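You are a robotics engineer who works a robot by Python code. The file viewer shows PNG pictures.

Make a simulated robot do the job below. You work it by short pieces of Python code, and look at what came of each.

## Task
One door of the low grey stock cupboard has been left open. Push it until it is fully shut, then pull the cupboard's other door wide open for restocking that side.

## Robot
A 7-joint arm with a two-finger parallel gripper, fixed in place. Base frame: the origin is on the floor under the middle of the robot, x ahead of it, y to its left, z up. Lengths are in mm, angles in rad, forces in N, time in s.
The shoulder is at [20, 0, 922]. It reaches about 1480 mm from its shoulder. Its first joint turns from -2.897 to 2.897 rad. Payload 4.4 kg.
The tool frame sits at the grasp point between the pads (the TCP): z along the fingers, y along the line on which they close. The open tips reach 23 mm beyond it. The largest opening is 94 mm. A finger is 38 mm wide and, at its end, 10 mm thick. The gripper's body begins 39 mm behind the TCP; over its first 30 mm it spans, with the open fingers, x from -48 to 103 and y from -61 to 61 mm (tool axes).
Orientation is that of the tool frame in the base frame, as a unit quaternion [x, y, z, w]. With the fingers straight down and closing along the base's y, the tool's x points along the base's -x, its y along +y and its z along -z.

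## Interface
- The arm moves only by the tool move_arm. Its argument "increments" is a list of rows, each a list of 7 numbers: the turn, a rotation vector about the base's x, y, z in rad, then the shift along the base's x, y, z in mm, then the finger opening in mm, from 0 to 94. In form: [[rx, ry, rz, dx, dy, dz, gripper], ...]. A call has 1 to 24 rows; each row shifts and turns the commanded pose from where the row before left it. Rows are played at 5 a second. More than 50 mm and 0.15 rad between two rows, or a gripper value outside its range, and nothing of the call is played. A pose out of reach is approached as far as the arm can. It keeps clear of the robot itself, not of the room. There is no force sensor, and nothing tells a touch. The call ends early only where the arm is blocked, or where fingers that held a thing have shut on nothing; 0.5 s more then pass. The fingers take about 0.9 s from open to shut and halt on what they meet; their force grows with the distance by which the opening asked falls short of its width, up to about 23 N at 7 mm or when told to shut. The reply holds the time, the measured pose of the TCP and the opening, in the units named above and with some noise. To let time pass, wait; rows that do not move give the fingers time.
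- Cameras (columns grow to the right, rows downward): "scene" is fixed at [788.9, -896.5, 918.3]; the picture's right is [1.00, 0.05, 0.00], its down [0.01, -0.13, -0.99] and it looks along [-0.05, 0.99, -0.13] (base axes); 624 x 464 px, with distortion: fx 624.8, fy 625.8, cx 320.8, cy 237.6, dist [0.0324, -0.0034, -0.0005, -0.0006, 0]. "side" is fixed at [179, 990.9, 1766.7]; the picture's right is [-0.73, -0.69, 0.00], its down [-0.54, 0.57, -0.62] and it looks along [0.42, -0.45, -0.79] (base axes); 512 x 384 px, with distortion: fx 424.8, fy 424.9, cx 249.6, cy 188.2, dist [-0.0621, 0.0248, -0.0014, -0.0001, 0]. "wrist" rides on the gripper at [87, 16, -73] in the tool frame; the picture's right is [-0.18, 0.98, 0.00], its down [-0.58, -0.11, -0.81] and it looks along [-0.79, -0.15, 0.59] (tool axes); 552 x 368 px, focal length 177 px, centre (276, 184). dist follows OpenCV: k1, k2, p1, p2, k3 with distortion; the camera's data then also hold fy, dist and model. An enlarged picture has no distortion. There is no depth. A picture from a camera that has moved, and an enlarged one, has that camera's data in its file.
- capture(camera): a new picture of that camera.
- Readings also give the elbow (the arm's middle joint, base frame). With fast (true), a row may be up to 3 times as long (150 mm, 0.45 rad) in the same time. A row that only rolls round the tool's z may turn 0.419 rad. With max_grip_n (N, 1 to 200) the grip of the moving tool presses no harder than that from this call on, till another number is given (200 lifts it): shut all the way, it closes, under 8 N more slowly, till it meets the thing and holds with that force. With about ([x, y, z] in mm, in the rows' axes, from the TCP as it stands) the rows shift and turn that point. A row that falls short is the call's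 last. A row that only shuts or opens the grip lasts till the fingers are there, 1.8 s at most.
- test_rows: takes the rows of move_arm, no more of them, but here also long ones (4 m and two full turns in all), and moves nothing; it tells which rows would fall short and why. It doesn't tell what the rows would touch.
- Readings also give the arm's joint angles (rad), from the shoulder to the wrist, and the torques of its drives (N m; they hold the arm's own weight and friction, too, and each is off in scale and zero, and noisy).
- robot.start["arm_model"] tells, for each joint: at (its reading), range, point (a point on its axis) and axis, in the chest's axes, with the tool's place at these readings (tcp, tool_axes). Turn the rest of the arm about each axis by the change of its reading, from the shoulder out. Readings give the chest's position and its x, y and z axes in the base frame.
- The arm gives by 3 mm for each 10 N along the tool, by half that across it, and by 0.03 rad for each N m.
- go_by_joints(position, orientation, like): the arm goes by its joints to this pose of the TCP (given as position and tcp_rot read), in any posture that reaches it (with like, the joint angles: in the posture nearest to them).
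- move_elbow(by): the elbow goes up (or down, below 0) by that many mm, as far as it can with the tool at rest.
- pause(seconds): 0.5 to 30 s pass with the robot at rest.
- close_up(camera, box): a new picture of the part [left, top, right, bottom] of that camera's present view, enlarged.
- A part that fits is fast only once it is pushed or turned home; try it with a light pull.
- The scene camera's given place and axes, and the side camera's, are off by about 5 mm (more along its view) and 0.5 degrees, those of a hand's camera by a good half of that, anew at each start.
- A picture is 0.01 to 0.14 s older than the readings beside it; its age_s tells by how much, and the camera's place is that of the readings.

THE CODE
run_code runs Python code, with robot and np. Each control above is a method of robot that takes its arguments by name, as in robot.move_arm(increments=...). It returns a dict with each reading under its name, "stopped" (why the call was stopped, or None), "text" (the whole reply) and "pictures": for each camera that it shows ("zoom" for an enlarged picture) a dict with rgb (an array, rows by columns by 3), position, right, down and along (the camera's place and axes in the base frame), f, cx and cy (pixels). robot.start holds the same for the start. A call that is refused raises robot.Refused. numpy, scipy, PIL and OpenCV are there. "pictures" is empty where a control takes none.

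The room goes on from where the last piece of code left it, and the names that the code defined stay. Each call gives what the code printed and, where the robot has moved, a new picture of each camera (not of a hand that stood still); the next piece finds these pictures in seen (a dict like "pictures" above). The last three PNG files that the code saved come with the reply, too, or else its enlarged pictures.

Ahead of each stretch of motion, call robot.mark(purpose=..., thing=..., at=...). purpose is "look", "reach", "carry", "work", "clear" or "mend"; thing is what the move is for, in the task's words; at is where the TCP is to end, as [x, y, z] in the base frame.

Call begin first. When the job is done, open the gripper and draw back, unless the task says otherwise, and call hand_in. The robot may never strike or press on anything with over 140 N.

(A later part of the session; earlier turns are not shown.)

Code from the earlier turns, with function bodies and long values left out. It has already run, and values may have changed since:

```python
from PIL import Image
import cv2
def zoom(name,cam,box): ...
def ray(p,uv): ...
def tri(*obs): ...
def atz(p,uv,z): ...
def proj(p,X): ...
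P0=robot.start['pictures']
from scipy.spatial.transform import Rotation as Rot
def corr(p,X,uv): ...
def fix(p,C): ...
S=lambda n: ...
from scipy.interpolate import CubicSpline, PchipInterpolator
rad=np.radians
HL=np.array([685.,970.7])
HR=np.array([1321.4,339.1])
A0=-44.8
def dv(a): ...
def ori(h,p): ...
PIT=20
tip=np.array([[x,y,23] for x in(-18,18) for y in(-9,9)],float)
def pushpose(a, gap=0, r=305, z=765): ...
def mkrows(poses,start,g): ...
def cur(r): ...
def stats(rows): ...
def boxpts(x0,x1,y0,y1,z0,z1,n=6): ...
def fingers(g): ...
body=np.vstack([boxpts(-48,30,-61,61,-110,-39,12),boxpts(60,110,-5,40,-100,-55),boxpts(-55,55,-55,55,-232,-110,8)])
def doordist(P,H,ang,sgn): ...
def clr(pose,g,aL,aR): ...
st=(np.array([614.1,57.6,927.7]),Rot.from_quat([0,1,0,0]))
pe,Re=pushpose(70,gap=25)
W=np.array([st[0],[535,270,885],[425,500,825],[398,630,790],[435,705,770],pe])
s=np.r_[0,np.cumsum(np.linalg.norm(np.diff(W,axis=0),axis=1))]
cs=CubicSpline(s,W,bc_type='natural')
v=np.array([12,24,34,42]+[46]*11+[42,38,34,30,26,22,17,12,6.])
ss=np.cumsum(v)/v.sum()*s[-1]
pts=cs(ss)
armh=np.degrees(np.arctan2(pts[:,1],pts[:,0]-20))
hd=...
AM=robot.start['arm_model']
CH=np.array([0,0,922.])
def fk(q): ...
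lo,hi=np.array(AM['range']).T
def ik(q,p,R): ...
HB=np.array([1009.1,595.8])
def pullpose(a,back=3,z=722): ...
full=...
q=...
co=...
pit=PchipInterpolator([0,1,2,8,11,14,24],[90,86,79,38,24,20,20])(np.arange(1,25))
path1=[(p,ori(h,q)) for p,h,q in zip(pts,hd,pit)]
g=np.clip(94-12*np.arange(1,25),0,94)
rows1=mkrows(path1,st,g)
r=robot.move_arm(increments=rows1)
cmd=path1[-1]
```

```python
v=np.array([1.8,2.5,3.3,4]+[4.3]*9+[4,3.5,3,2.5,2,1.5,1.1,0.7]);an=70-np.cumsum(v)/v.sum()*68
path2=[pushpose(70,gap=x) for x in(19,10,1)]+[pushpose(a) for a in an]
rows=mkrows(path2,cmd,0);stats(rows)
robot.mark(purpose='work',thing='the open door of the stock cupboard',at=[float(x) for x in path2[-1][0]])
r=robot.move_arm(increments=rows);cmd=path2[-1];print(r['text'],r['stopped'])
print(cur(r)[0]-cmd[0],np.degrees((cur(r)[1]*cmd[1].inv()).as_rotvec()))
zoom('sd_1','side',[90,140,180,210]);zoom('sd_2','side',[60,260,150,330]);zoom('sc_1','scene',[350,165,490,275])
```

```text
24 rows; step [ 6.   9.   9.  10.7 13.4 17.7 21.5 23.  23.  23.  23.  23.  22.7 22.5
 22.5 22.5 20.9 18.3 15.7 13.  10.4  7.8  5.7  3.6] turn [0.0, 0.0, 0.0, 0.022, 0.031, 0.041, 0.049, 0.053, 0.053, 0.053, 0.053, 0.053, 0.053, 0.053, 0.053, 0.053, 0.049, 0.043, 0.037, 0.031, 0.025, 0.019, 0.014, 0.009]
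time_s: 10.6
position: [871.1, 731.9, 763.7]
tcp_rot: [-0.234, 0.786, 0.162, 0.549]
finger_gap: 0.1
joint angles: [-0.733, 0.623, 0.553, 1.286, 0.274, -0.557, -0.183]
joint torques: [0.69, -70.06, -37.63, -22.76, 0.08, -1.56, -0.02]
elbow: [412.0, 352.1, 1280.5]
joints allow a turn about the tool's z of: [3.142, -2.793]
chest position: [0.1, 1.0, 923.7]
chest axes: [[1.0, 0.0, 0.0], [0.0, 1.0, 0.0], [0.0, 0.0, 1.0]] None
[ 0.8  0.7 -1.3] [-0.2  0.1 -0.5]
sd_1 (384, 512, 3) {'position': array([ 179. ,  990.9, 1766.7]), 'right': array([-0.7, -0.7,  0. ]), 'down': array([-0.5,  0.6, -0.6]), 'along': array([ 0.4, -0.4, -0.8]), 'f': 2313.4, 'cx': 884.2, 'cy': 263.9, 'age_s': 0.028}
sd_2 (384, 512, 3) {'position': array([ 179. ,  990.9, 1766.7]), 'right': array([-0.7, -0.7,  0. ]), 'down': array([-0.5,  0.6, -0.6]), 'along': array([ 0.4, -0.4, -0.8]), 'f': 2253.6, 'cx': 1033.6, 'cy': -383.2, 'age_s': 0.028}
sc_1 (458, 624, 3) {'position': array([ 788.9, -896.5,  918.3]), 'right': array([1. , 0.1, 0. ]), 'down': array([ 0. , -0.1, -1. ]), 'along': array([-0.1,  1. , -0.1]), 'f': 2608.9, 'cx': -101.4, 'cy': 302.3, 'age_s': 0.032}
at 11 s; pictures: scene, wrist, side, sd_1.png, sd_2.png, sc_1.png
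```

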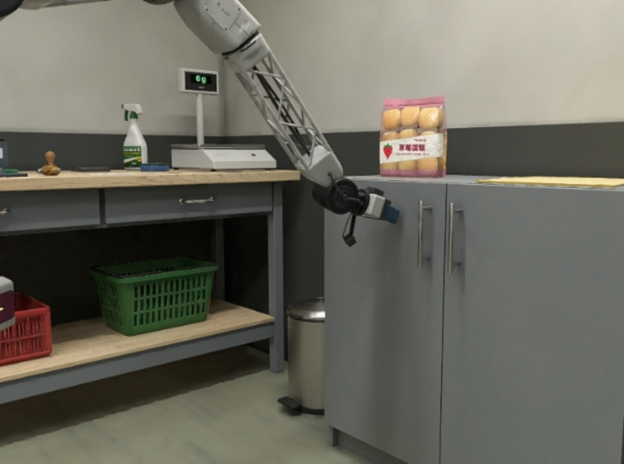

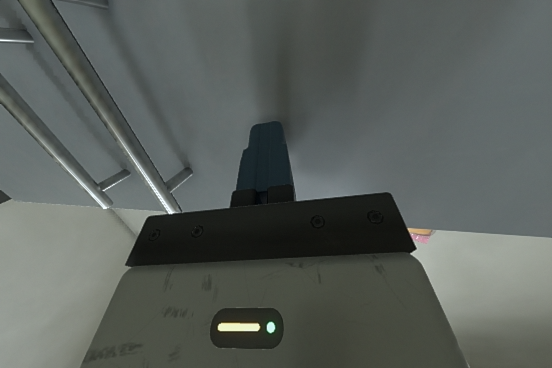

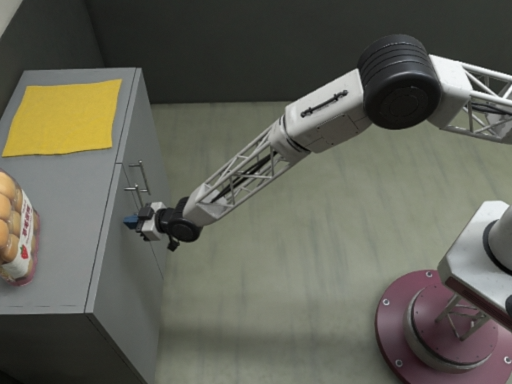

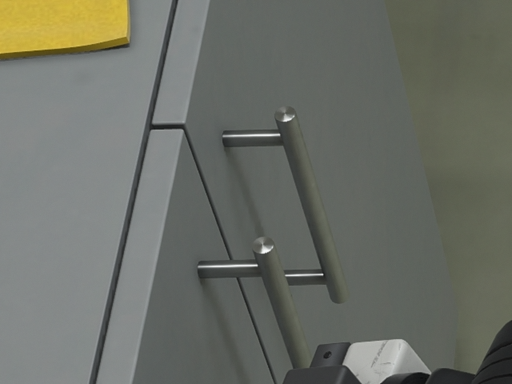

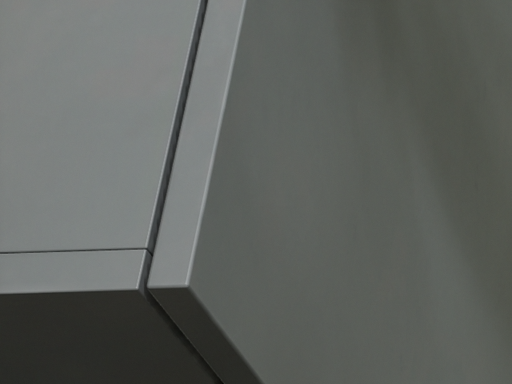

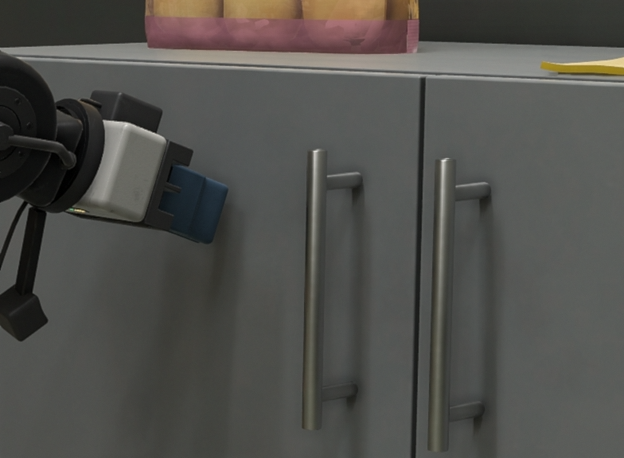

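```python
n0=dv(A0-90);u0=dv(A0)
for nm,uv in(('L',(263,245)),('R',(285,114))):
    X=atz(S('sd_1'),uv,806);print(nm,X,(X[:2]-HL)@n0,(X[:2]-HL)@u0)
print(tri((S('sc_1'),(318,150)),(S('sd_1'),(263,245))),tri((S('sc_1'),(446,159)),(S('sd_1'),(285,114))))
p,R=cur(r)
def overlay(pic,pts,name,sc=2):
    im=cv2.resize(np.ascontiguousarray(pic['rgb']),None,fx=sc,fy=sc,interpolation=cv2.INTER_CUBIC)
    for X in pts:
        uv=(proj(pic,X)+0.5)*sc-0.5;cv2.circle(im,(int(round(uv[0])),int(round(uv[1]))),2,(255,0,0),-1)
    Image.fromarray(im).save(name)
ft=R.apply([[x,y,23] for x in(-19,19) for y in(-10,10)])+p
bar=[np.r_[HB,z] for z in np.linspace(638,806,13)]
HBL=atz(S('sd_1'),(263,245),806)[:2];barL=[np.r_[HBL,z] for z in np.linspace(638,806,13)]
posts=[np.r_[H-n0*k,z] for H in(HB,HBL) for k in(19,38) for z in(658,786)]
zoom('sd_3','side',[105,185,185,245])
overlay(S('sd_3'),list(ft)+barL,'o1.png');overlay(S('sc_1'),list(ft)+bar+barL,'o2.png');overlay(seen['wrist'],list(ft)+bar+barL+posts,'o3.png')
```

```text
L [942.3 661.3 806. ] 38.271954570353934 400.5716375143802
R [1008.2  595.8  806. ] 38.268418739647046 493.4851657836685
(array([943. , 661.2, 806. ]), [0.6, 0.6]) (array([1008.7,  595.7,  806. ]), [0.4, 0.4])
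sd_3 (384, 512, 3) {'position': array([ 179. ,  990.9, 1766.7]), 'right': array([-0.7, -0.7,  0. ]), 'down': array([-0.5,  0.6, -0.6]), 'along': array([ 0.4, -0.4, -0.8]), 'f': 2680.4, 'cx': 919.8, 'cy': 20.9, 'age_s': 0.028}
at 11 s; pictures: o1.png, o2.png, o3.png
```

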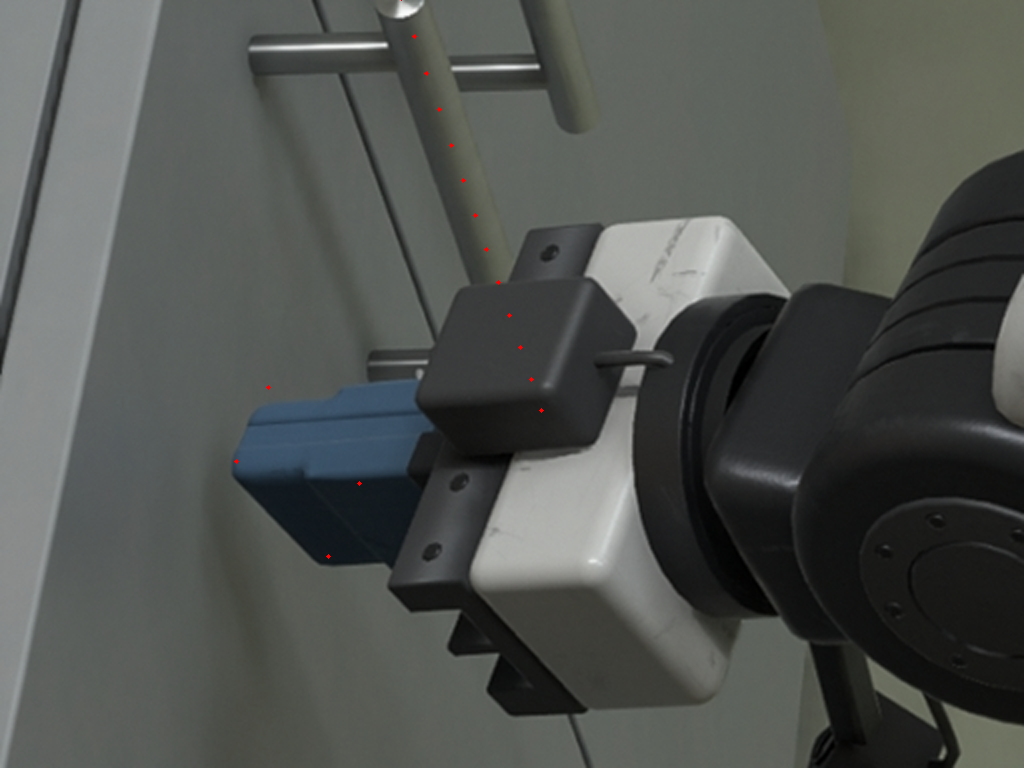

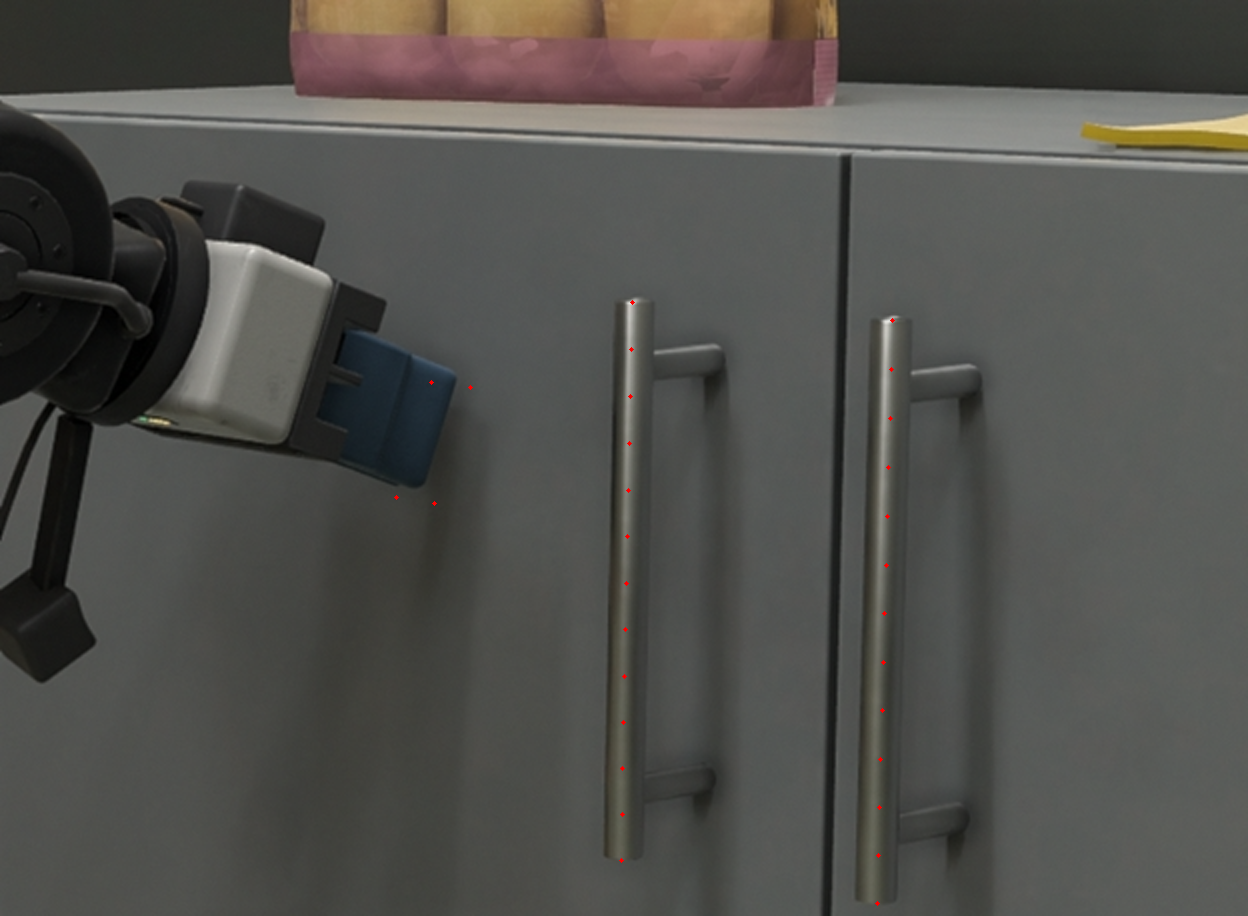

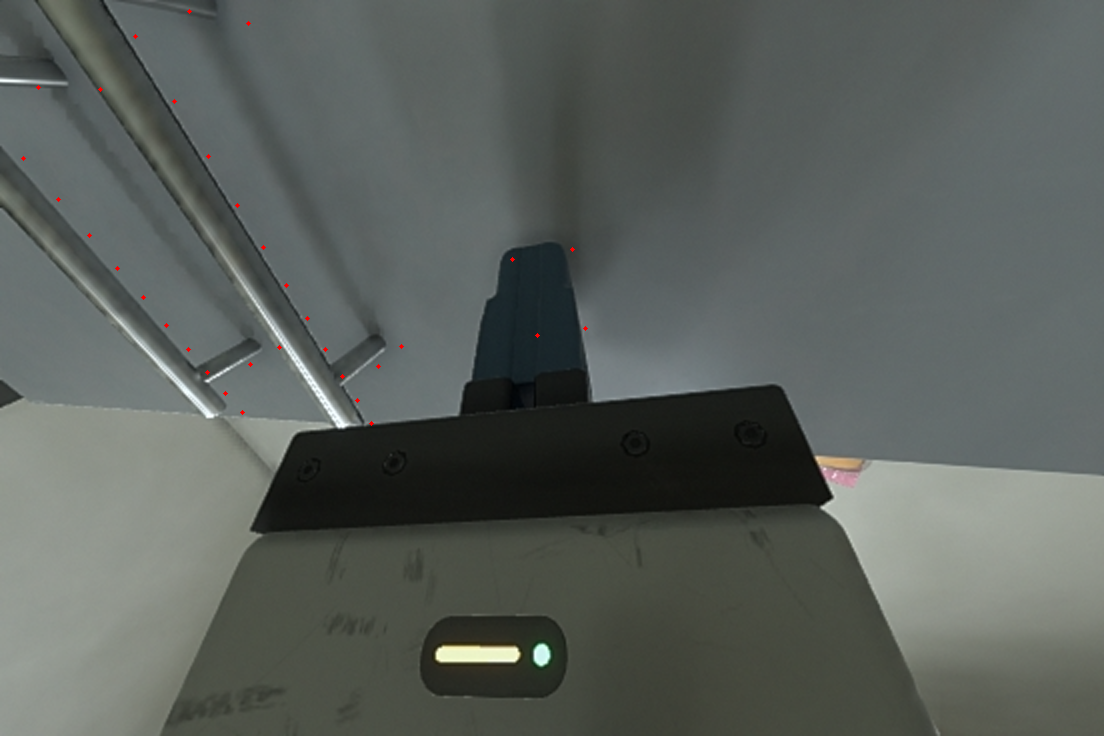

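```python
Xt=R.apply([-19,0,23])+p
Xm,e=tri((S('sd_3'),(243/2-.25,440/2-.25)),(S('sc_1'),(441/2-.25,371/2-.25)));bias=Xm-Xt;print(Xt,Xm,e,bias)
W1=seen['wrist']
# wrist camera: remove offset seen at the fingertip
Xf=R.apply([19,0,23])+p;o,d=ray(W1,(533/2,244/2));off=(Xf-o)-d*((Xf-o)@d);print('wrist off',off,R.inv().apply(off))
W1c=dict(W1);W1c['position']=W1['position']+off
print(tri((W1c,(216/2,414/2)),(S('sd_1'),(285,114)),(S('sc_1'),(446,159))))
overlay(W1c,list(ft)+[x-bias for x in bar+barL+posts],'o3.png')
```

```text
[894.7 747.3 773.6] [891.2 751.9 777. ] [0.8, 0.8] [-3.5  4.6  3.4]
wrist off [-1.5  1.5  3.1] [-2.8  2.1 -1.5]
(array([1008.1,  591.6,  805.3]), [4.0, 3.9, 1.3])
at 11 s; pictures: o3.png
```

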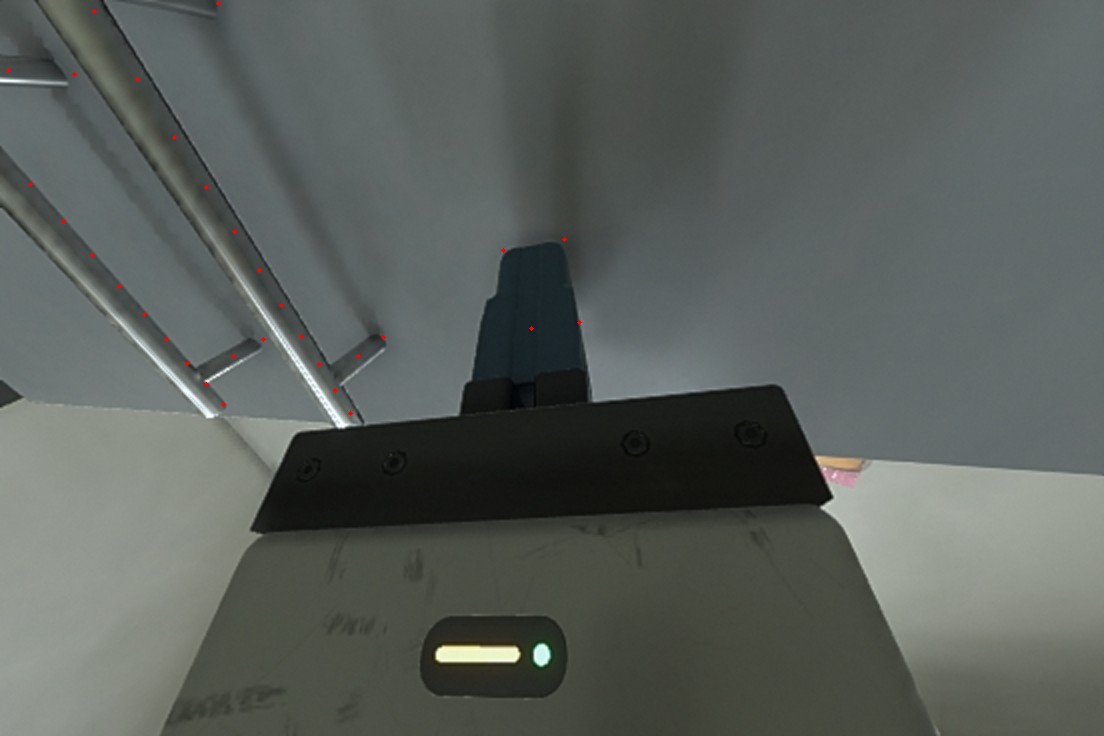

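```python
Ao=np.array([atz(S('sd_d'),(245,208),806),atz(S('sd_d'),(300,70),849),atz(S('sd_hl'),(212,205),849),atz(S('sd_hl'),(205,166),849)])[:,:2]
Ac=np.array([atz(S('sd_1'),(263,245),806),atz(S('sd_1'),(184,129),849),atz(S('sd_2'),(189,287),849),atz(S('sd_2'),(147,288),849)])[:,:2]
zo=Ao@[1,1j];zc=Ac@[1,1j];w=np.sum((zc-zc.mean())*np.conj(zo-zo.mean()));w/=abs(w);c=(zc.mean()-w*zo.mean())/(1-w);c=np.array([c.real,c.imag])
print('hinge',c,np.degrees(np.angle(w)),'handle rel',(Ac[0]-c)@u0,(Ac[0]-c)@n0)
HB=np.array([1011.5,590.5]);HR=HB+u0*((Ac[0]-c)@u0)-n0*((Ac[0]-c)@n0);HL=c+(HB-[1008.7,595.7]);print(HR,HL)
ZG=720
pg,Rg=pullpose(0,back=48,z=ZG)
p0=cmd[0]
W=np.array([p0,p0+np.r_[n0*38+u0*12,-4],p0+np.r_[n0*62+u0*70,-12],pullpose(0,back=74,z=ZG)[0]-np.r_[u0*8,0],pg])
s=np.r_[0,np.cumsum(np.linalg.norm(np.diff(W,axis=0),axis=1))];cs=CubicSpline(s,W,bc_type='natural')
v=np.array([8,16,23,28,30,30,28,23,17,12,6.]);f=np.cumsum(v)/v.sum()
h0=35-50*2/70
path3=[(cs(x*s[-1]),ori(h0+(25-h0)*min(1,x/0.9),PIT)) for x in f]
g3=np.clip(np.arange(1,12)*6,0,36)
rows=mkrows(path3,cmd,g3);stats(rows)
for ps in path3+[pullpose(0,back=5,z=ZG)]: print(ps[0],clr(ps,36,0,0))
```

```text
hinge [684.  971.5] 70.0226355553282 handle rel 401.84572212828857 38.18930914111348
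[1323.5  334.4] [686.8 966.3]
11 rows; step [ 9.  17.3 21.9 28.2 35.4 36.2 30.1 21.3 16.3 12.8  6.6] turn [0.006, 0.012, 0.017, 0.021, 0.023, 0.023, 0.021, 0.017, 0.01, 0.0, 0.0]
[865.1 723.8 764.3] {'fL': (13.1, 66.0), 'bL': (53.6, 59.7), 'fR': (122.4, 159.4), 'bR': (125.7, 143.4)}
[856.3 709.1 762.7] {'fL': (29.6, 60.6), 'bL': (69.5, 69.1), 'fR': (122.9, 154.6), 'bR': (134.6, 145.5)}
[851.8 687.9 759.8] {'fL': (47.4, 52.9), 'bL': (86.6, 79.3), 'fR': (119.9, 144.2), 'bR': (142.2, 144.0)}
[861.5 661.6 755.7] {'fL': (58.8, 39.3), 'bL': (97.1, 84.1), 'fR': (106.8, 121.7), 'bR': (141.1, 131.6)}
[880.1 631.7 752.6] {'fL': (66.5, 35.4), 'bL': (103.7, 83.2), 'fR': (92.8, 92.5), 'bR': (139.4, 115.9)}
[899.2 601.  751.5] {'fL': (74.4, 32.2), 'bL': (110.6, 80.7), 'fR': (90.0, 68.8), 'bR': (137.8, 109.1)}
[918.5 577.9 750. ] {'fL': (76.8, 37.2), 'bL': (112.0, 73.1), 'fR': (82.6, 55.1), 'bR': (131.0, 103.4)}
[936.9 567.7 746.8] {'fL': (70.8, 45.7), 'bL': (105.2, 61.6), 'fR': (71.6, 43.7), 'bR': (118.4, 91.8)}
[952.6 567.2 742.4] {'fL': (60.2, 50.2), 'bL': (93.9, 50.0), 'fR': (60.2, 32.1), 'bR': (103.9, 77.8)}
[964.5 569.8 738.5] {'fL': (51.4, 50.2), 'bL': (83.6, 40.9), 'fR': (49.9, 22.8), 'bR': (92.0, 66.0)}
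[970.6 571.4 736.4] {'fL': (47.2, 50.2), 'bL': (78.2, 36.5), 'fR': (44.5, 18.8), 'bR': (85.9, 59.8)}
[1007.2  588.5  721.7] {'fL': (30.7, 49.9), 'bL': (40.2, 20.9), 'fR': (6.5, 11.7), 'bR': (45.6, 19.8)}
at 11 s; pictures: none, as the robot has not moved
```

```python
robot.mark(purpose='reach',thing="the handle of the cupboard's other door",at=[float(x) for x in pullpose(0,back=5,z=ZG)[0]])
r=robot.move_arm(increments=rows);cmd=path3[-1];print(r['text'],r['stopped'])
p,R=cur(r);print(p-cmd[0],np.degrees((R*cmd[1].inv()).as_rotvec()))
zoom('sd_4','side',[110,145,190,205]);zoom('sc_4','scene',[395,185,515,275])
wp=robot.capture(camera='wrist')['pictures']['wrist'];offt=np.array([-2.8,2.1,-1.5]);wc=dict(wp);wc['position']=wp['position']+R.apply(offt)
gp=r['finger_gap'];ft=R.apply([[x,y,23] for x in(-19,19) for y in(-gp/2,gp/2)])+p
bar=[np.r_[HB,z] for z in np.linspace(635,803,13)]
overlay(S('sd_4'),[x+bias for x in list(ft)+bar],'o1.png');overlay(S('sc_4'),[x+bias for x in list(ft)+bar],'o2.png');overlay(wc,list(ft)+bar,'o3.png')
```

```text
time_s: 13.3
position: [970.4, 570.6, 736.5]
tcp_rot: [-0.177, 0.8, 0.124, 0.56]
finger_gap: 36.2
joint angles: [-0.56, 0.627, 0.586, 1.29, 0.211, -0.59, -0.134]
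joint torques: [1.07, -68.74, -37.56, -22.17, -0.1, -1.5, 0.06]
elbow: [470.3, 282.5, 1267.5]
joints allow a turn about the tool's z of: [3.142, -2.793]
chest position: [0.1, 1.0, 923.7]
chest axes: [[1.0, -0.0001, 0.0], [0.0001, 1.0, 0.0], [0.0, 0.0, 1.0]] None
[-0.2 -0.8  0.1] [ 0.  0. -0.]
sd_4 (384, 512, 3) {'position': array([ 179. ,  990.9, 1766.7]), 'right': array([-0.7, -0.7,  0. ]), 'down': array([-0.5,  0.6, -0.6]), 'along': array([ 0.4, -0.4, -0.8]), 'f': 2688.9, 'cx': 889.3, 'cy': 275.3, 'age_s': 0.053}
sc_4 (458, 624, 3) {'position': array([ 788.9, -896.5,  918.3]), 'right': array([1. , 0.1, 0. ]), 'down': array([ 0. , -0.1, -1. ]), 'along': array([-0.1,  1. , -0.1]), 'f': 3188.4, 'cx': -371.6, 'cy': 267.6, 'age_s': 0.056}
at 13 s; pictures: scene, wrist, side, o1.png, o2.png, o3.png
```

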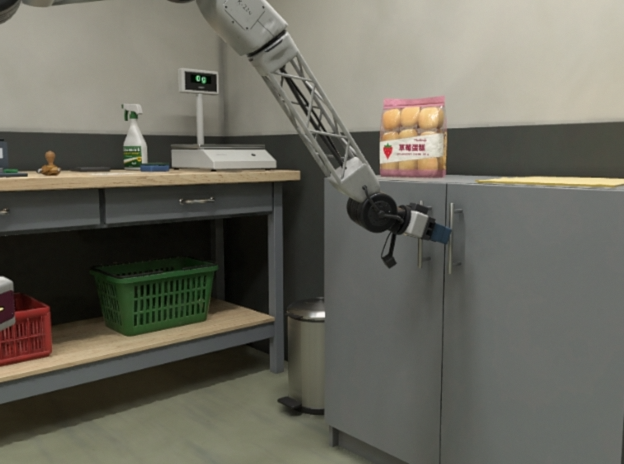

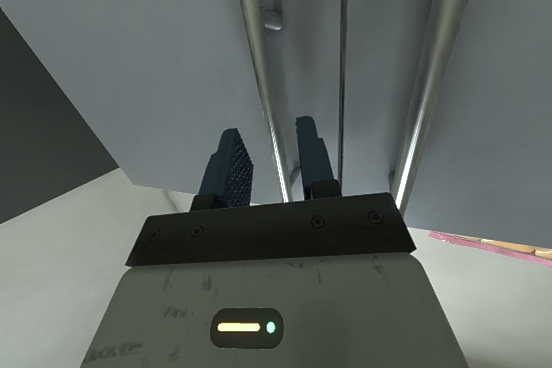

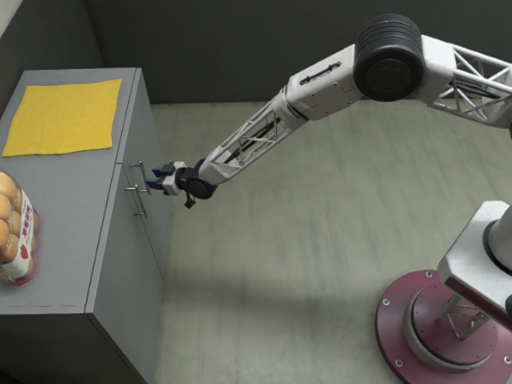

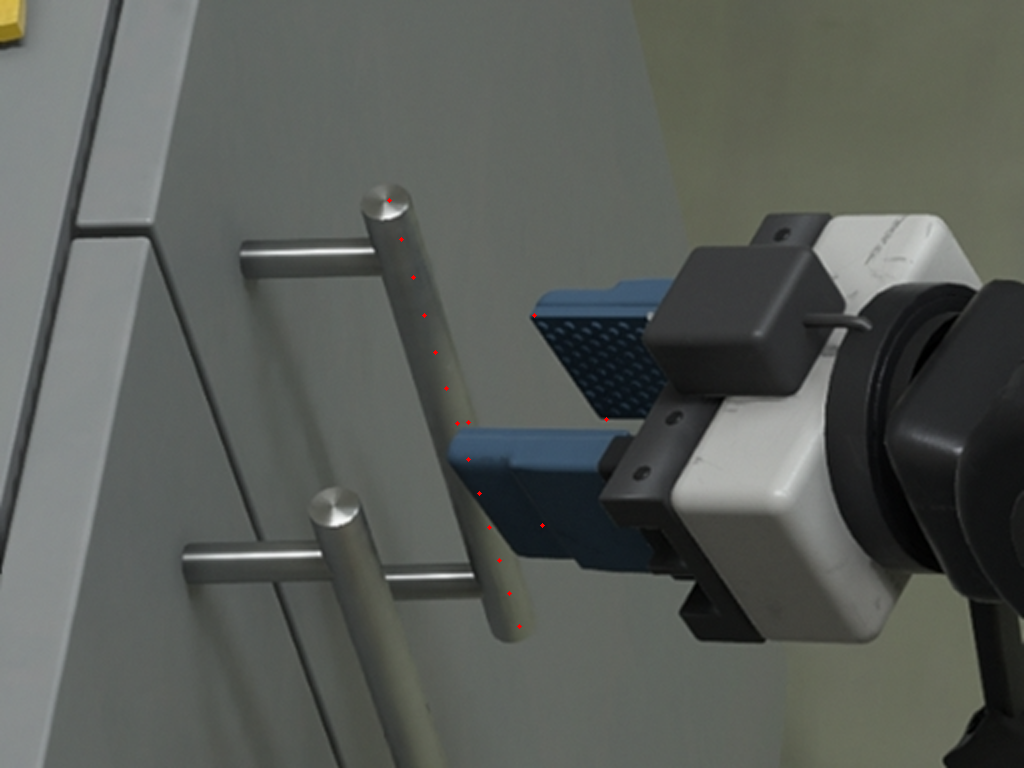

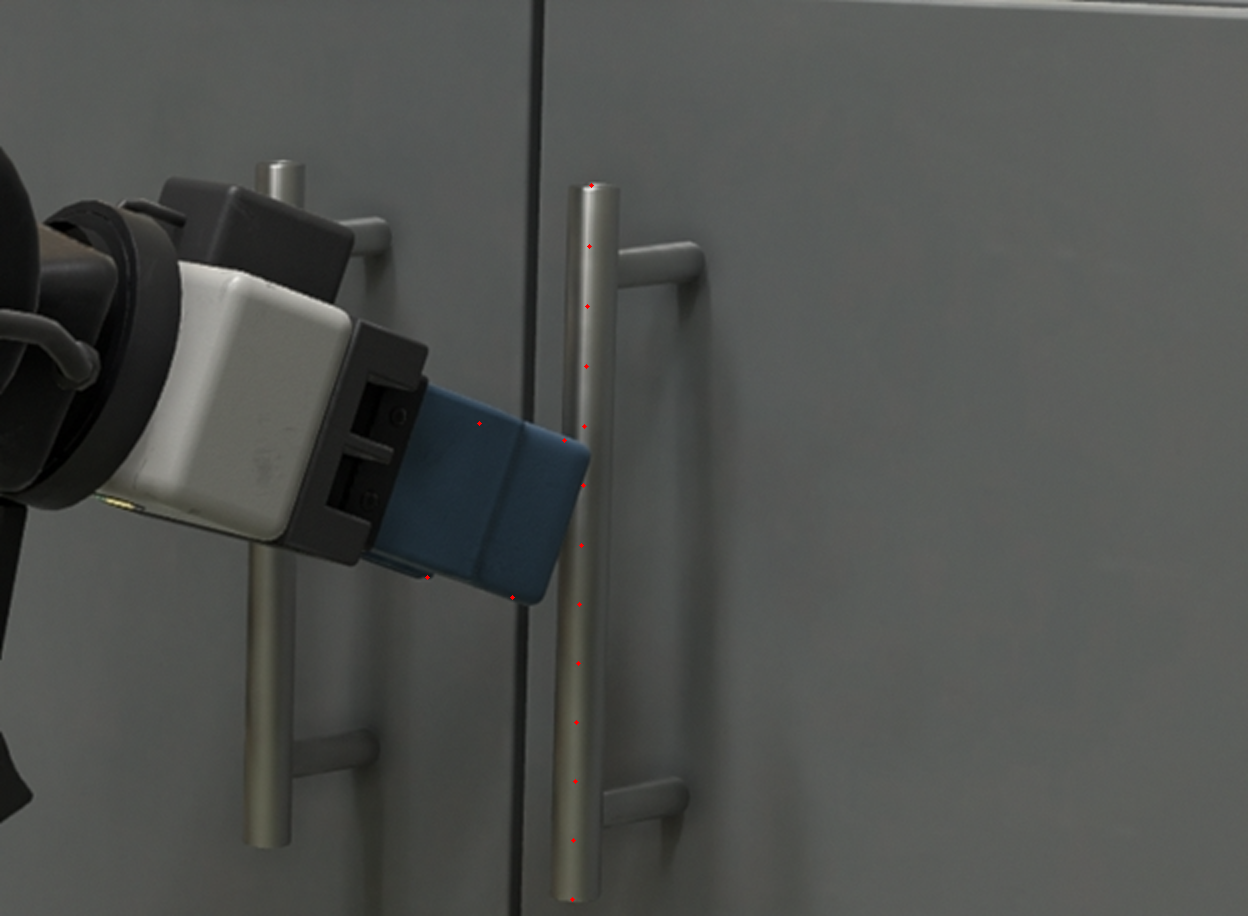

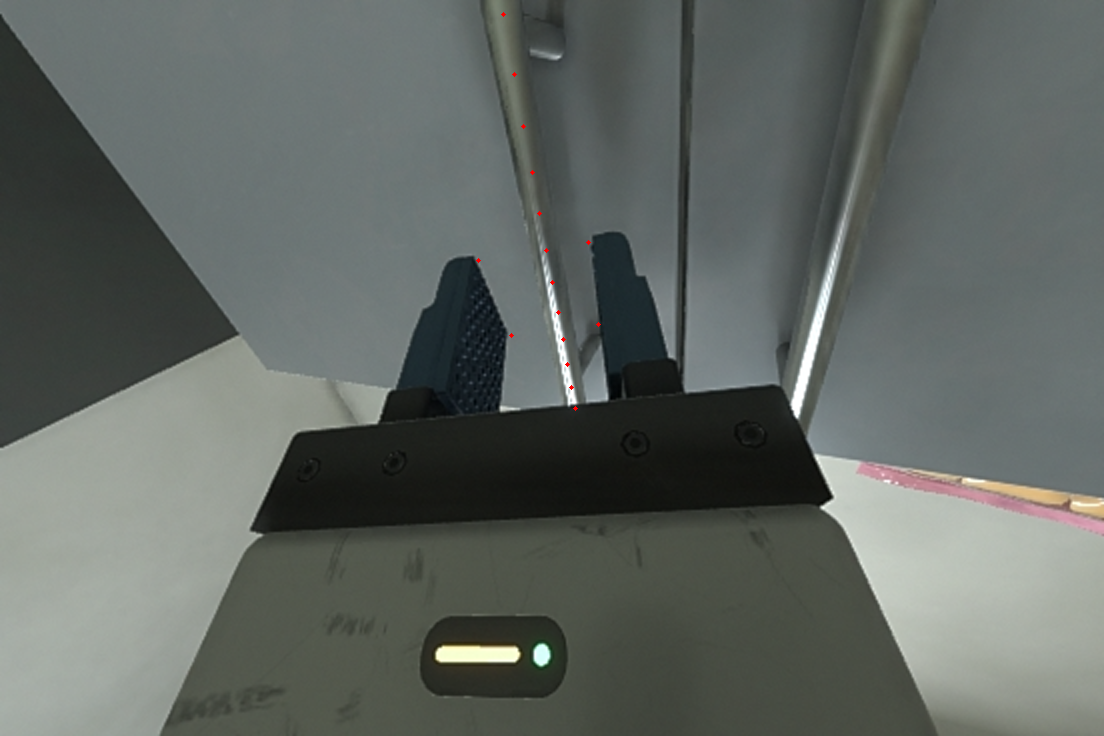

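```python
HB=np.array([1012.0,590.8]);HR=np.array([1324.,334.8])
path4=[pullpose(0,back=b,z=ZG) for b in(41,29,17,8,4,4)]
rows=mkrows(path4,cmd,[36,36,32,32,32,0])
r=robot.move_arm(increments=rows);cmd=path4[-1];print(r['text'],r['stopped'])
p,R=cur(r);print(p-cmd[0],np.degrees((R*cmd[1].inv()).as_rotvec()))
zoom('sd_4','side',[110,145,190,205])
q=r['joint angles']
for a in range(0,106,5):
    ps=pullpose(a,back=4,z=ZG);q,e=ik(q,*ps);_,_,P,_=fk(q)
    fa=np.array([P[4]+(P[5]-P[4])*t for t in np.linspace(-.4,1,60)])
    print(a,ps[0],[round(float(x),2) for x in q],round(e,3),doordist(fa,HR,A0+180+a,1))
```

```text
time_s: 15.3
position: [1007.7, 589.1, 720.8]
tcp_rot: [-0.177, 0.8, 0.124, 0.56]
finger_gap: 11.6
joint angles: [-0.555, 0.705, 0.555, 1.203, 0.213, -0.552, -0.141]
joint torques: [3.16, -71.97, -38.34, -24.0, 0.28, -1.58, 0.34]
elbow: [490.7, 295.3, 1236.2]
joints allow a turn about the tool's z of: [3.142, -2.793]
chest position: [0.1, 1.0, 923.7]
chest axes: [[1.0, 0.0, 0.0], [0.0, 1.0, 0.0], [0.0, 0.0, 1.0]] None
[-0.9 -0.1 -0.6] [ 0.  0. -0.]
sd_4 (384, 512, 3) {'position': array([ 179. ,  990.9, 1766.7]), 'right': array([-0.7, -0.7,  0. ]), 'down': array([-0.5,  0.6, -0.6]), 'along': array([ 0.4, -0.4, -0.8]), 'f': 2688.9, 'cx': 889.3, 'cy': 275.3, 'age_s': 0.046}
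0 [1008.6  589.2  721.4] [-0.55, 0.7, 0.55, 1.2, 0.21, -0.55, -0.14] 0.0 (198.3, 164.4)
5 [987.6 560.8 721.4] [-0.53, 0.65, 0.6, 1.26, 0.0, -0.58, -0.0] 0.0 (198.3, 164.4)
10 [969.2 530.6 721.4] [-0.49, 0.6, 0.63, 1.31, -0.19, -0.62, 0.12] 0.0 (198.3, 164.4)
15 [953.5 498.9 721.4] [-0.45, 0.57, 0.64, 1.36, -0.38, -0.67, 0.21] 0.0 (198.3, 164.4)
20 [940.6 466.  721.4] [-0.41, 0.55, 0.64, 1.4, -0.55, -0.73, 0.29] 0.0 (198.3, 164.4)
25 [930.6 432.1 721.4] [-0.36, 0.53, 0.64, 1.44, -0.71, -0.78, 0.36] 0.0 (198.3, 164.4)
30 [923.6 397.4 721.4] [-0.31, 0.53, 0.64, 1.46, -0.86, -0.84, 0.41] 0.0 (198.3, 164.4)
35 [919.7 362.3 721.4] [-0.26, 0.53, 0.63, 1.48, -1.01, -0.9, 0.45] 0.0 (198.3, 164.4)
40 [918.9 327.  721.4] [-0.21, 0.54, 0.61, 1.48, -1.16, -0.96, 0.49] 0.0 (198.3, 164.4)
45 [921.1 291.7 721.4] [-0.16, 0.56, 0.6, 1.48, -1.3, -1.02, 0.53] 0.0 (198.3, 164.4)
50 [926.4 256.7 721.4] [-0.11, 0.58, 0.58, 1.46, -1.43, -1.08, 0.56] 0.0 (198.3, 164.4)
55 [934.7 222.4 721.4] [-0.07, 0.61, 0.56, 1.43, -1.56, -1.15, 0.59] 0.0 (198.2, 164.4)
60 [946.  188.9 721.4] [-0.03, 0.64, 0.53, 1.4, -1.67, -1.22, 0.61] 0.0 (195.5, 164.4)
65 [960.1 156.5 721.4] [0.01, 0.68, 0.51, 1.35, -1.78, -1.29, 0.64] 0.0 (190.1, 164.4)
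70 [977.1 125.4 721.4] [0.04, 0.73, 0.48, 1.29, -1.88, -1.37, 0.66] 0.0 (183.2, 163.0)
75 [996.6  96.  721.4] [0.07, 0.78, 0.45, 1.23, -1.98, -1.45, 0.67] 0.0 (175.0, 160.3)
80 [1018.7   68.4  721.4] [0.09, 0.84, 0.41, 1.15, -2.06, -1.54, 0.69] 0.0 (165.1, 156.3)
85 [1043.1   42.8  721.4] [0.1, 0.91, 0.37, 1.06, -2.13, -1.63, 0.7] 0.0 (153.6, 151.1)
90 [1069.6   19.4  721.4] [0.12, 0.98, 0.32, 0.97, -2.2, -1.73, 0.72] 0.0 (140.3, 144.4)
95 [1098.    -1.6  721.4] [0.12, 1.07, 0.27, 0.86, -2.26, -1.83, 0.73] 0.0 (125.0, 136.1)
100 [1128.2  -20.   721.4] [0.13, 1.18, 0.21, 0.72, -2.3, -1.94, 0.75] 0.0 (107.7, 125.8)
105 [1159.9  -35.7  721.4] [0.13, 1.39, -0.04, 0.66, -2.33, -2.01, 0.77] 0.065 (89.8, 114.1)
at 15 s; pictures: scene, wrist, side, sd_4.png
```

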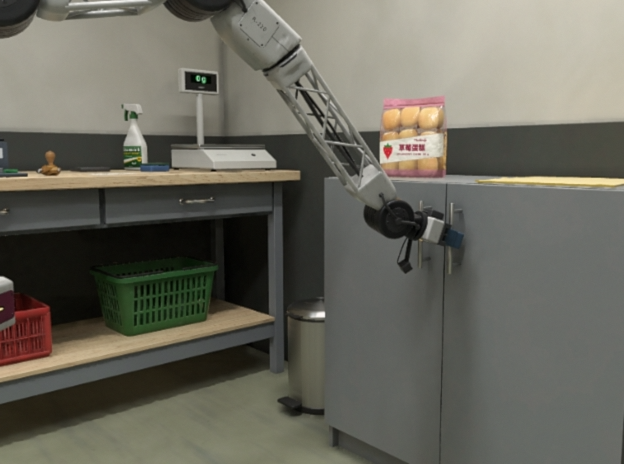

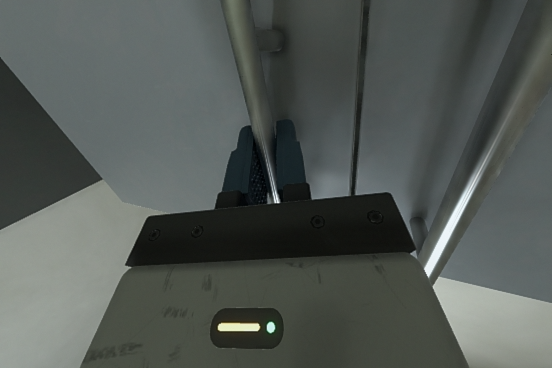

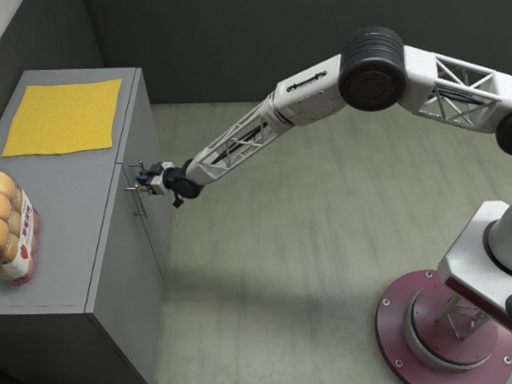

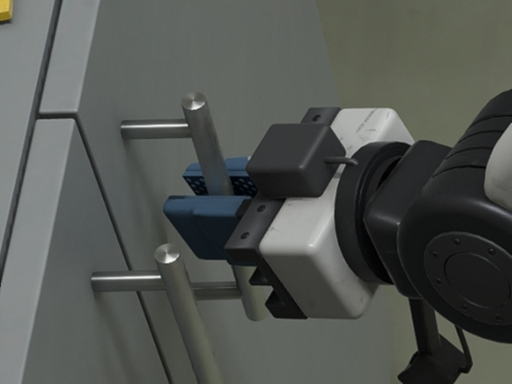

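```python
robot.mark(purpose='work',thing="the cupboard's other door",at=[float(x) for x in pullpose(92,back=4,z=ZG)[0]])
v=np.array([0.4,0.7,1,1.3,1.7,2.2,2.6,3,3,3,3,3,3,3,3,2.8,2.2,1.3]);an=np.cumsum(v)/v.sum()*40
path5=[pullpose(a,back=4,z=ZG) for a in an]
rows=mkrows(path5,cmd,0)
r=robot.move_arm(increments=rows);cmd=path5[-1];print(r['text'],r['stopped'])
p,R=cur(r);print(p-cmd[0],np.degrees((R*cmd[1].inv()).as_rotvec()))
def zat(name,cam,X,w=90):
    u,v=proj(P0[cam],X);zoom(name,cam,[int(u-w/2),int(v-w*3/8),int(u+w/2),int(v+w*3/8)])
zat('sd_5','side',p+[0,0,50])
print(proj(S('sd_5'),np.r_[pullpose(40,back=0)[0][:2],802.6]+bias))
```

```text
time_s: 19.2
position: [917.1, 328.0, 721.2]
tcp_rot: [-0.441, 0.691, 0.308, 0.483]
finger_gap: 11.6
joint angles: [-0.209, 0.559, 0.574, 1.515, -1.154, -0.963, 0.48]
joint torques: [3.93, -63.11, -37.72, -26.04, 3.52, 0.11, 0.53]
elbow: [516.0, 104.2, 1306.4]
joints allow a turn about the tool's z of: [2.443, -3.665]
chest position: [-0.0, 1.0, 923.7]
chest axes: [[1.0, 0.0001, 0.0001], [-0.0001, 1.0, 0.0], [-0.0001, 0.0, 1.0]] None
[-1.8  1.  -0.2] [-0.1  0.   0.1]
sd_5 (384, 512, 3) {'position': array([ 179. ,  990.9, 1766.7]), 'right': array([-0.7, -0.7,  0. ]), 'down': array([-0.5,  0.6, -0.6]), 'along': array([ 0.4, -0.4, -0.8]), 'f': 2391.3, 'cx': 400.5, 'cy': 480.6, 'age_s': 0.033}
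[247.2 158.3]
at 19 s; pictures: scene, wrist, side, sd_5.png
```

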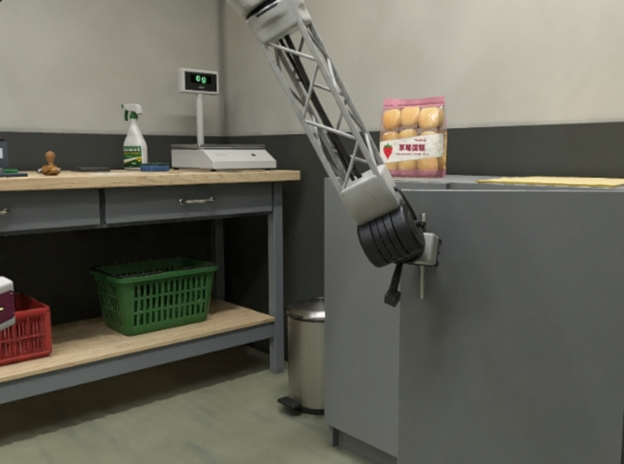

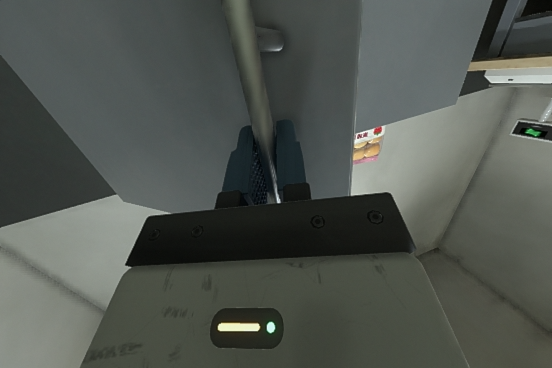

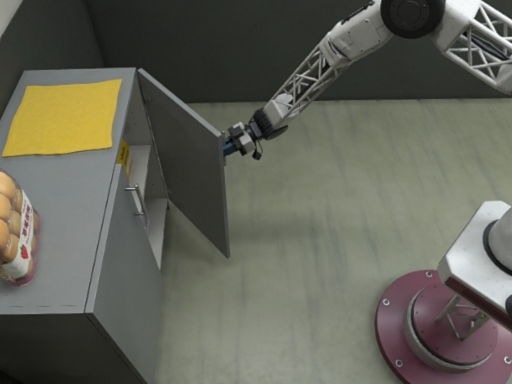

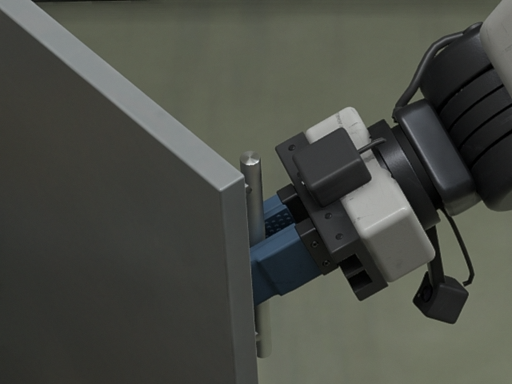

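```python
dl=np.array([-2.5,-2.0,0])
def pp(a,k=1,back=4):
    p,R=pullpose(a,back=back,z=ZG);return p+dl*k,R
v=np.array([1,2,2.7]+[3]*11+[2.8,2.4,2,1.6,1.2,0.9,0.6,0.4]);an=40+np.cumsum(v)/v.sum()*50.5
path6=[pp(a,min(1,(i+1)/3)) for i,a in enumerate(an)]
rows=mkrows(path6,cmd,0)
r=robot.move_arm(increments=rows);cmd=path6[-1];print(r['text'],r['stopped'])
p,R=cur(r);print(p-cmd[0],np.degrees((R*cmd[1].inv()).as_rotvec()))
zat('sd_6','side',p+[0,0,70])
```

```text
time_s: 24.1
position: [1070.6, 14.8, 720.3]
tcp_rot: [0.692, -0.437, -0.486, -0.306]
finger_gap: 11.6
joint angles: [0.12, 1.005, 0.29, 0.983, -2.206, -1.733, 0.71]
joint torques: [1.5, -82.6, -39.75, -25.34, 2.28, -1.4, -0.63]
elbow: [636.1, -74.0, 1146.6]
joints allow a turn about the tool's z of: [2.269, -3.84]
chest position: [0.1, 1.0, 923.7]
chest axes: [[1.0, -0.0001, 0.0], [0.0001, 1.0, 0.0], [0.0, 0.0, 1.0]] None
[ 0.7 -0.4 -1.1] [0.1 0.1 0. ]
sd_6 (384, 512, 3) {'position': array([ 179. ,  990.9, 1766.7]), 'right': array([-0.7, -0.7,  0. ]), 'down': array([-0.5,  0.6, -0.6]), 'along': array([ 0.4, -0.4, -0.8]), 'f': 2398.8, 'cx': 230.9, 'cy': 865.3, 'age_s': 0.05}
at 24 s; pictures: scene, wrist, side, sd_6.png
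```

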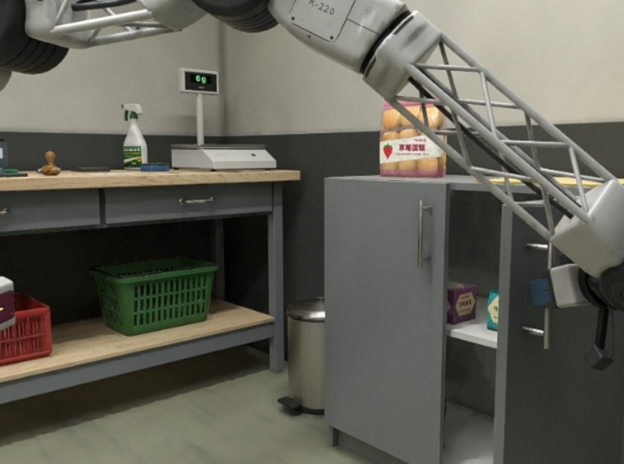

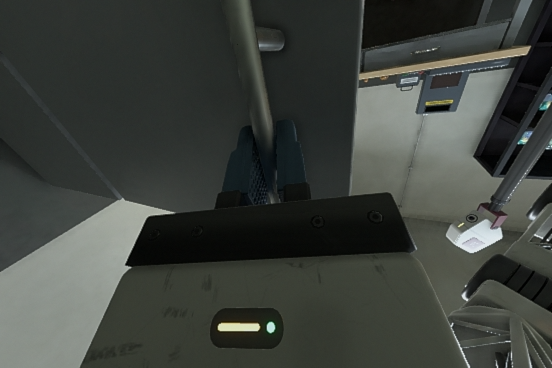

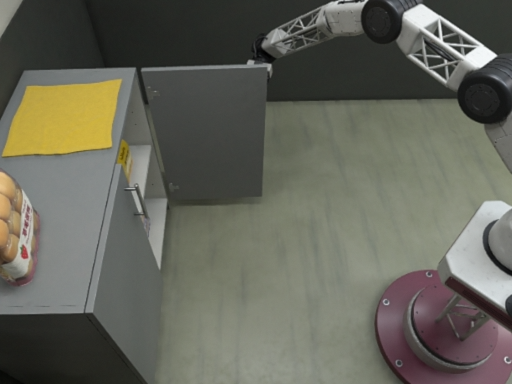

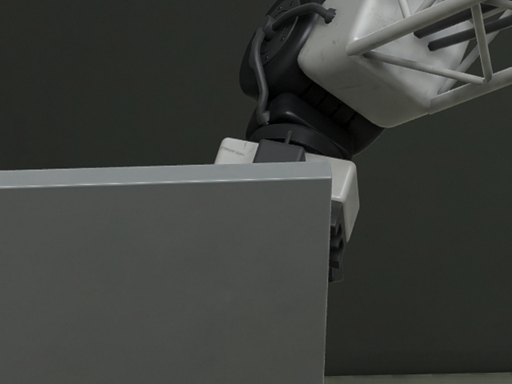

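```python
path7=[pp(a) for a in(91.2,92.3,93.4,94.3,94.8)]
pE,RE=path7[-1]
out=[pp(94.8,back=b) for b in(10,24,42)]
pb=out[-1][0]
out+=[(pb+np.array(d,float),ori(119.8-dh,PIT)) for d,dh in(([2,-20,11],3),([-4,-42,27],8),([-16,-62,46],14),([-30,-78,64],20),([-41,-88,77],24),([-46,-92,82],26))]
t=robot.test_rows(increments=mkrows(path7+out,cmd,0));print(t['text'])
q=r['joint angles']
for ps in [path7[-1]]+out:
    q,e=ik(q,*ps);_,_,P,_=fk(q);fa=np.array([P[4]+(P[5]-P[4])*t for t in np.linspace(-.4,1,60)]);c=clr(ps,32,0,94.8)
    print(ps[0],[round(float(x),2) for x in q],round(e,3),c['fR'],c['bR'],doordist(fa,HR,A0+180+94.8,1))
w1=atz(P0['side'],(160,103),0);w2=atz(P0['side'],(500,98),0);print('wall',w1,w2,(w1[:2]-P[5][:2])@u0)
if 'every row is in reach' in t['text']:
    robot.mark(purpose='work',thing="the cupboard's other door",at=[float(x) for x in pE])
    r=robot.move_arm(increments=mkrows(path7,cmd,0));cmd=path7[-1];print(r['text'],r['stopped'])
    p,R=cur(r);print(p-cmd[0],np.degrees((R*cmd[1].inv()).as_rotvec()))
```

```text
every row is in reach
[1094.4   -2.8  721.4] [0.13, 1.08, 0.25, 0.89, -2.26, -1.82, 0.72] 0.0 (5.7, 6.7) (44.9, 18.9) (127.6, 138.4)
[1097.2   -7.7  723.4] [0.13, 1.08, 0.24, 0.88, -2.26, -1.83, 0.72] 0.0 (11.0, 6.7) (50.5, 24.5) (132.1, 143.2)
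[1103.7  -19.1  728.2] [0.14, 1.1, 0.23, 0.86, -2.26, -1.85, 0.73] 0.0 (23.4, 6.7) (63.7, 37.6) (142.6, 154.5)
[1112.1  -33.8  734.4] [0.15, 1.12, 0.22, 0.83, -2.26, -1.87, 0.75] 0.0 (39.2, 11.5) (80.6, 54.5) (155.9, 169.0)
[1114.1  -53.8  745.4] [0.17, 1.1, 0.22, 0.84, -2.24, -1.85, 0.77] 0.0 (52.9, 25.9) (96.5, 73.4) (178.9, 193.2)
[1108.1  -75.8  761.4] [0.2, 1.05, 0.23, 0.89, -2.2, -1.8, 0.78] 0.0 (63.6, 43.7) (110.2, 93.0) (207.3, 222.6)
[1096.1  -95.8  780.4] [0.22, 0.99, 0.26, 0.96, -2.15, -1.73, 0.8] 0.0 (73.4, 61.0) (121.6, 114.0) (235.5, 251.7)
[1082.1 -111.8  798.4] [0.25, 0.92, 0.28, 1.03, -2.1, -1.66, 0.81] 0.0 (82.5, 76.9) (131.1, 134.5) (259.0, 276.0)
[1071.1 -121.8  811.4] [0.26, 0.87, 0.3, 1.08, -2.07, -1.62, 0.82] 0.0 (89.2, 89.2) (139.2, 149.1) (273.9, 291.3)
[1066.1 -125.8  816.4] [0.27, 0.85, 0.3, 1.1, -2.05, -1.59, 0.82] 0.0 (92.0, 95.0) (142.8, 155.3) (279.8, 297.5)
wall [1999.2 -122.6   -0. ] [  447.8 -1664.4     0. ] 535.096766720888
time_s: 25.4
position: [1093.8, -2.3, 721.9]
tcp_rot: [0.708, -0.411, -0.497, -0.288]
finger_gap: 11.6
joint angles: [0.126, 1.08, 0.246, 0.888, -2.255, -1.824, 0.721]
joint torques: [3.43, -85.27, -40.63, -25.95, 1.18, -1.66, -0.39]
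elbow: [653.1, -80.1, 1115.4]
joints allow a turn about the tool's z of: [2.269, -3.84]
chest position: [0.1, 1.0, 923.7]
chest axes: [[1.0, 0.0, 0.0], [0.0, 1.0, 0.0], [0.0, 0.0, 1.0]] None
[-0.6  0.5  0.5] [ 0.1  0.1 -0. ]
at 25 s; pictures: scene, wrist, side
```

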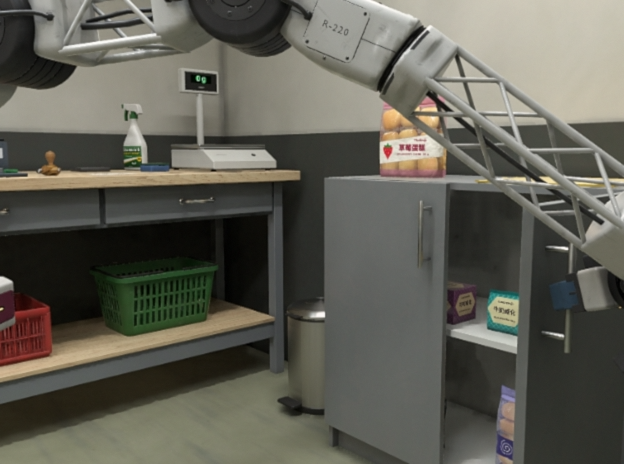

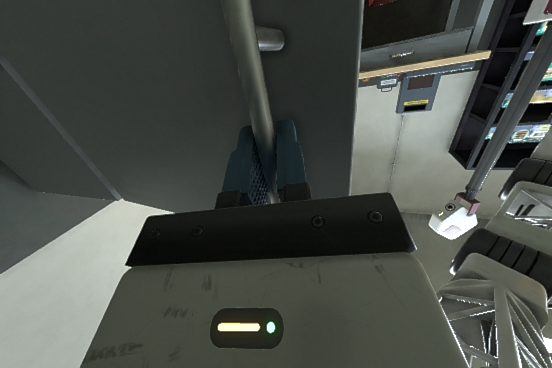

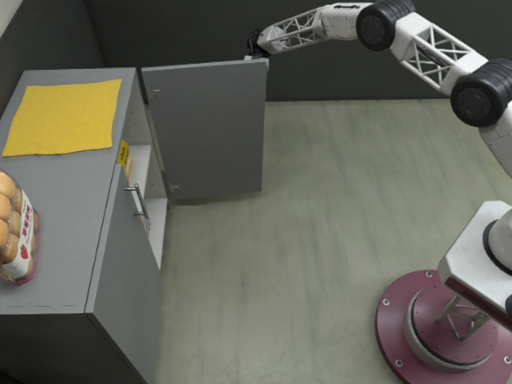

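```python
robot.mark(purpose='clear',thing="the cupboard's other door",at=[float(x) for x in out[-1][0]])
rows=mkrows([cmd]+out,cmd,[32,32,32,32,44,60,76,94,94,94])
r=robot.move_arm(increments=rows);cmd=out[-1];print(r['text'],r['stopped'])
zoom('sd_7','side',[125,35,285,155]);zoom('sd_8','side',[90,140,180,210])
```

```text
time_s: 28.2
position: [1066.6, -126.1, 816.4]
tcp_rot: [0.598, -0.561, -0.417, -0.391]
finger_gap: 93.6
joint angles: [0.271, 0.853, 0.302, 1.103, -2.051, -1.588, 0.819]
joint torques: [-0.07, -76.13, -38.65, -24.73, 1.28, -1.07, 0.09]
elbow: [581.5, -157.7, 1234.7]
joints allow a turn about the tool's z of: [2.094, -3.84]
chest position: [0.1, 1.0, 923.7]
chest axes: [[1.0, 0.0, 0.0], [0.0, 1.0, 0.0], [0.0, 0.0, 1.0]] None
sd_7 (384, 512, 3) {'position': array([ 179. ,  990.9, 1766.7]), 'right': array([-0.7, -0.7,  0. ]), 'down': array([-0.5,  0.6, -0.6]), 'along': array([ 0.4, -0.4, -0.8]), 'f': 1341.1, 'cx': 398.6, 'cy': 488.6, 'age_s': 0.036}
sd_8 (384, 512, 3) {'position': array([ 179. ,  990.9, 1766.7]), 'right': array([-0.7, -0.7,  0. ]), 'down': array([-0.5,  0.6, -0.6]), 'along': array([ 0.4, -0.4, -0.8]), 'f': 2313.4, 'cx': 884.2, 'cy': 263.9, 'age_s': 0.036}
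at 28 s; pictures: scene, wrist, side, sd_7.png, sd_8.png
```

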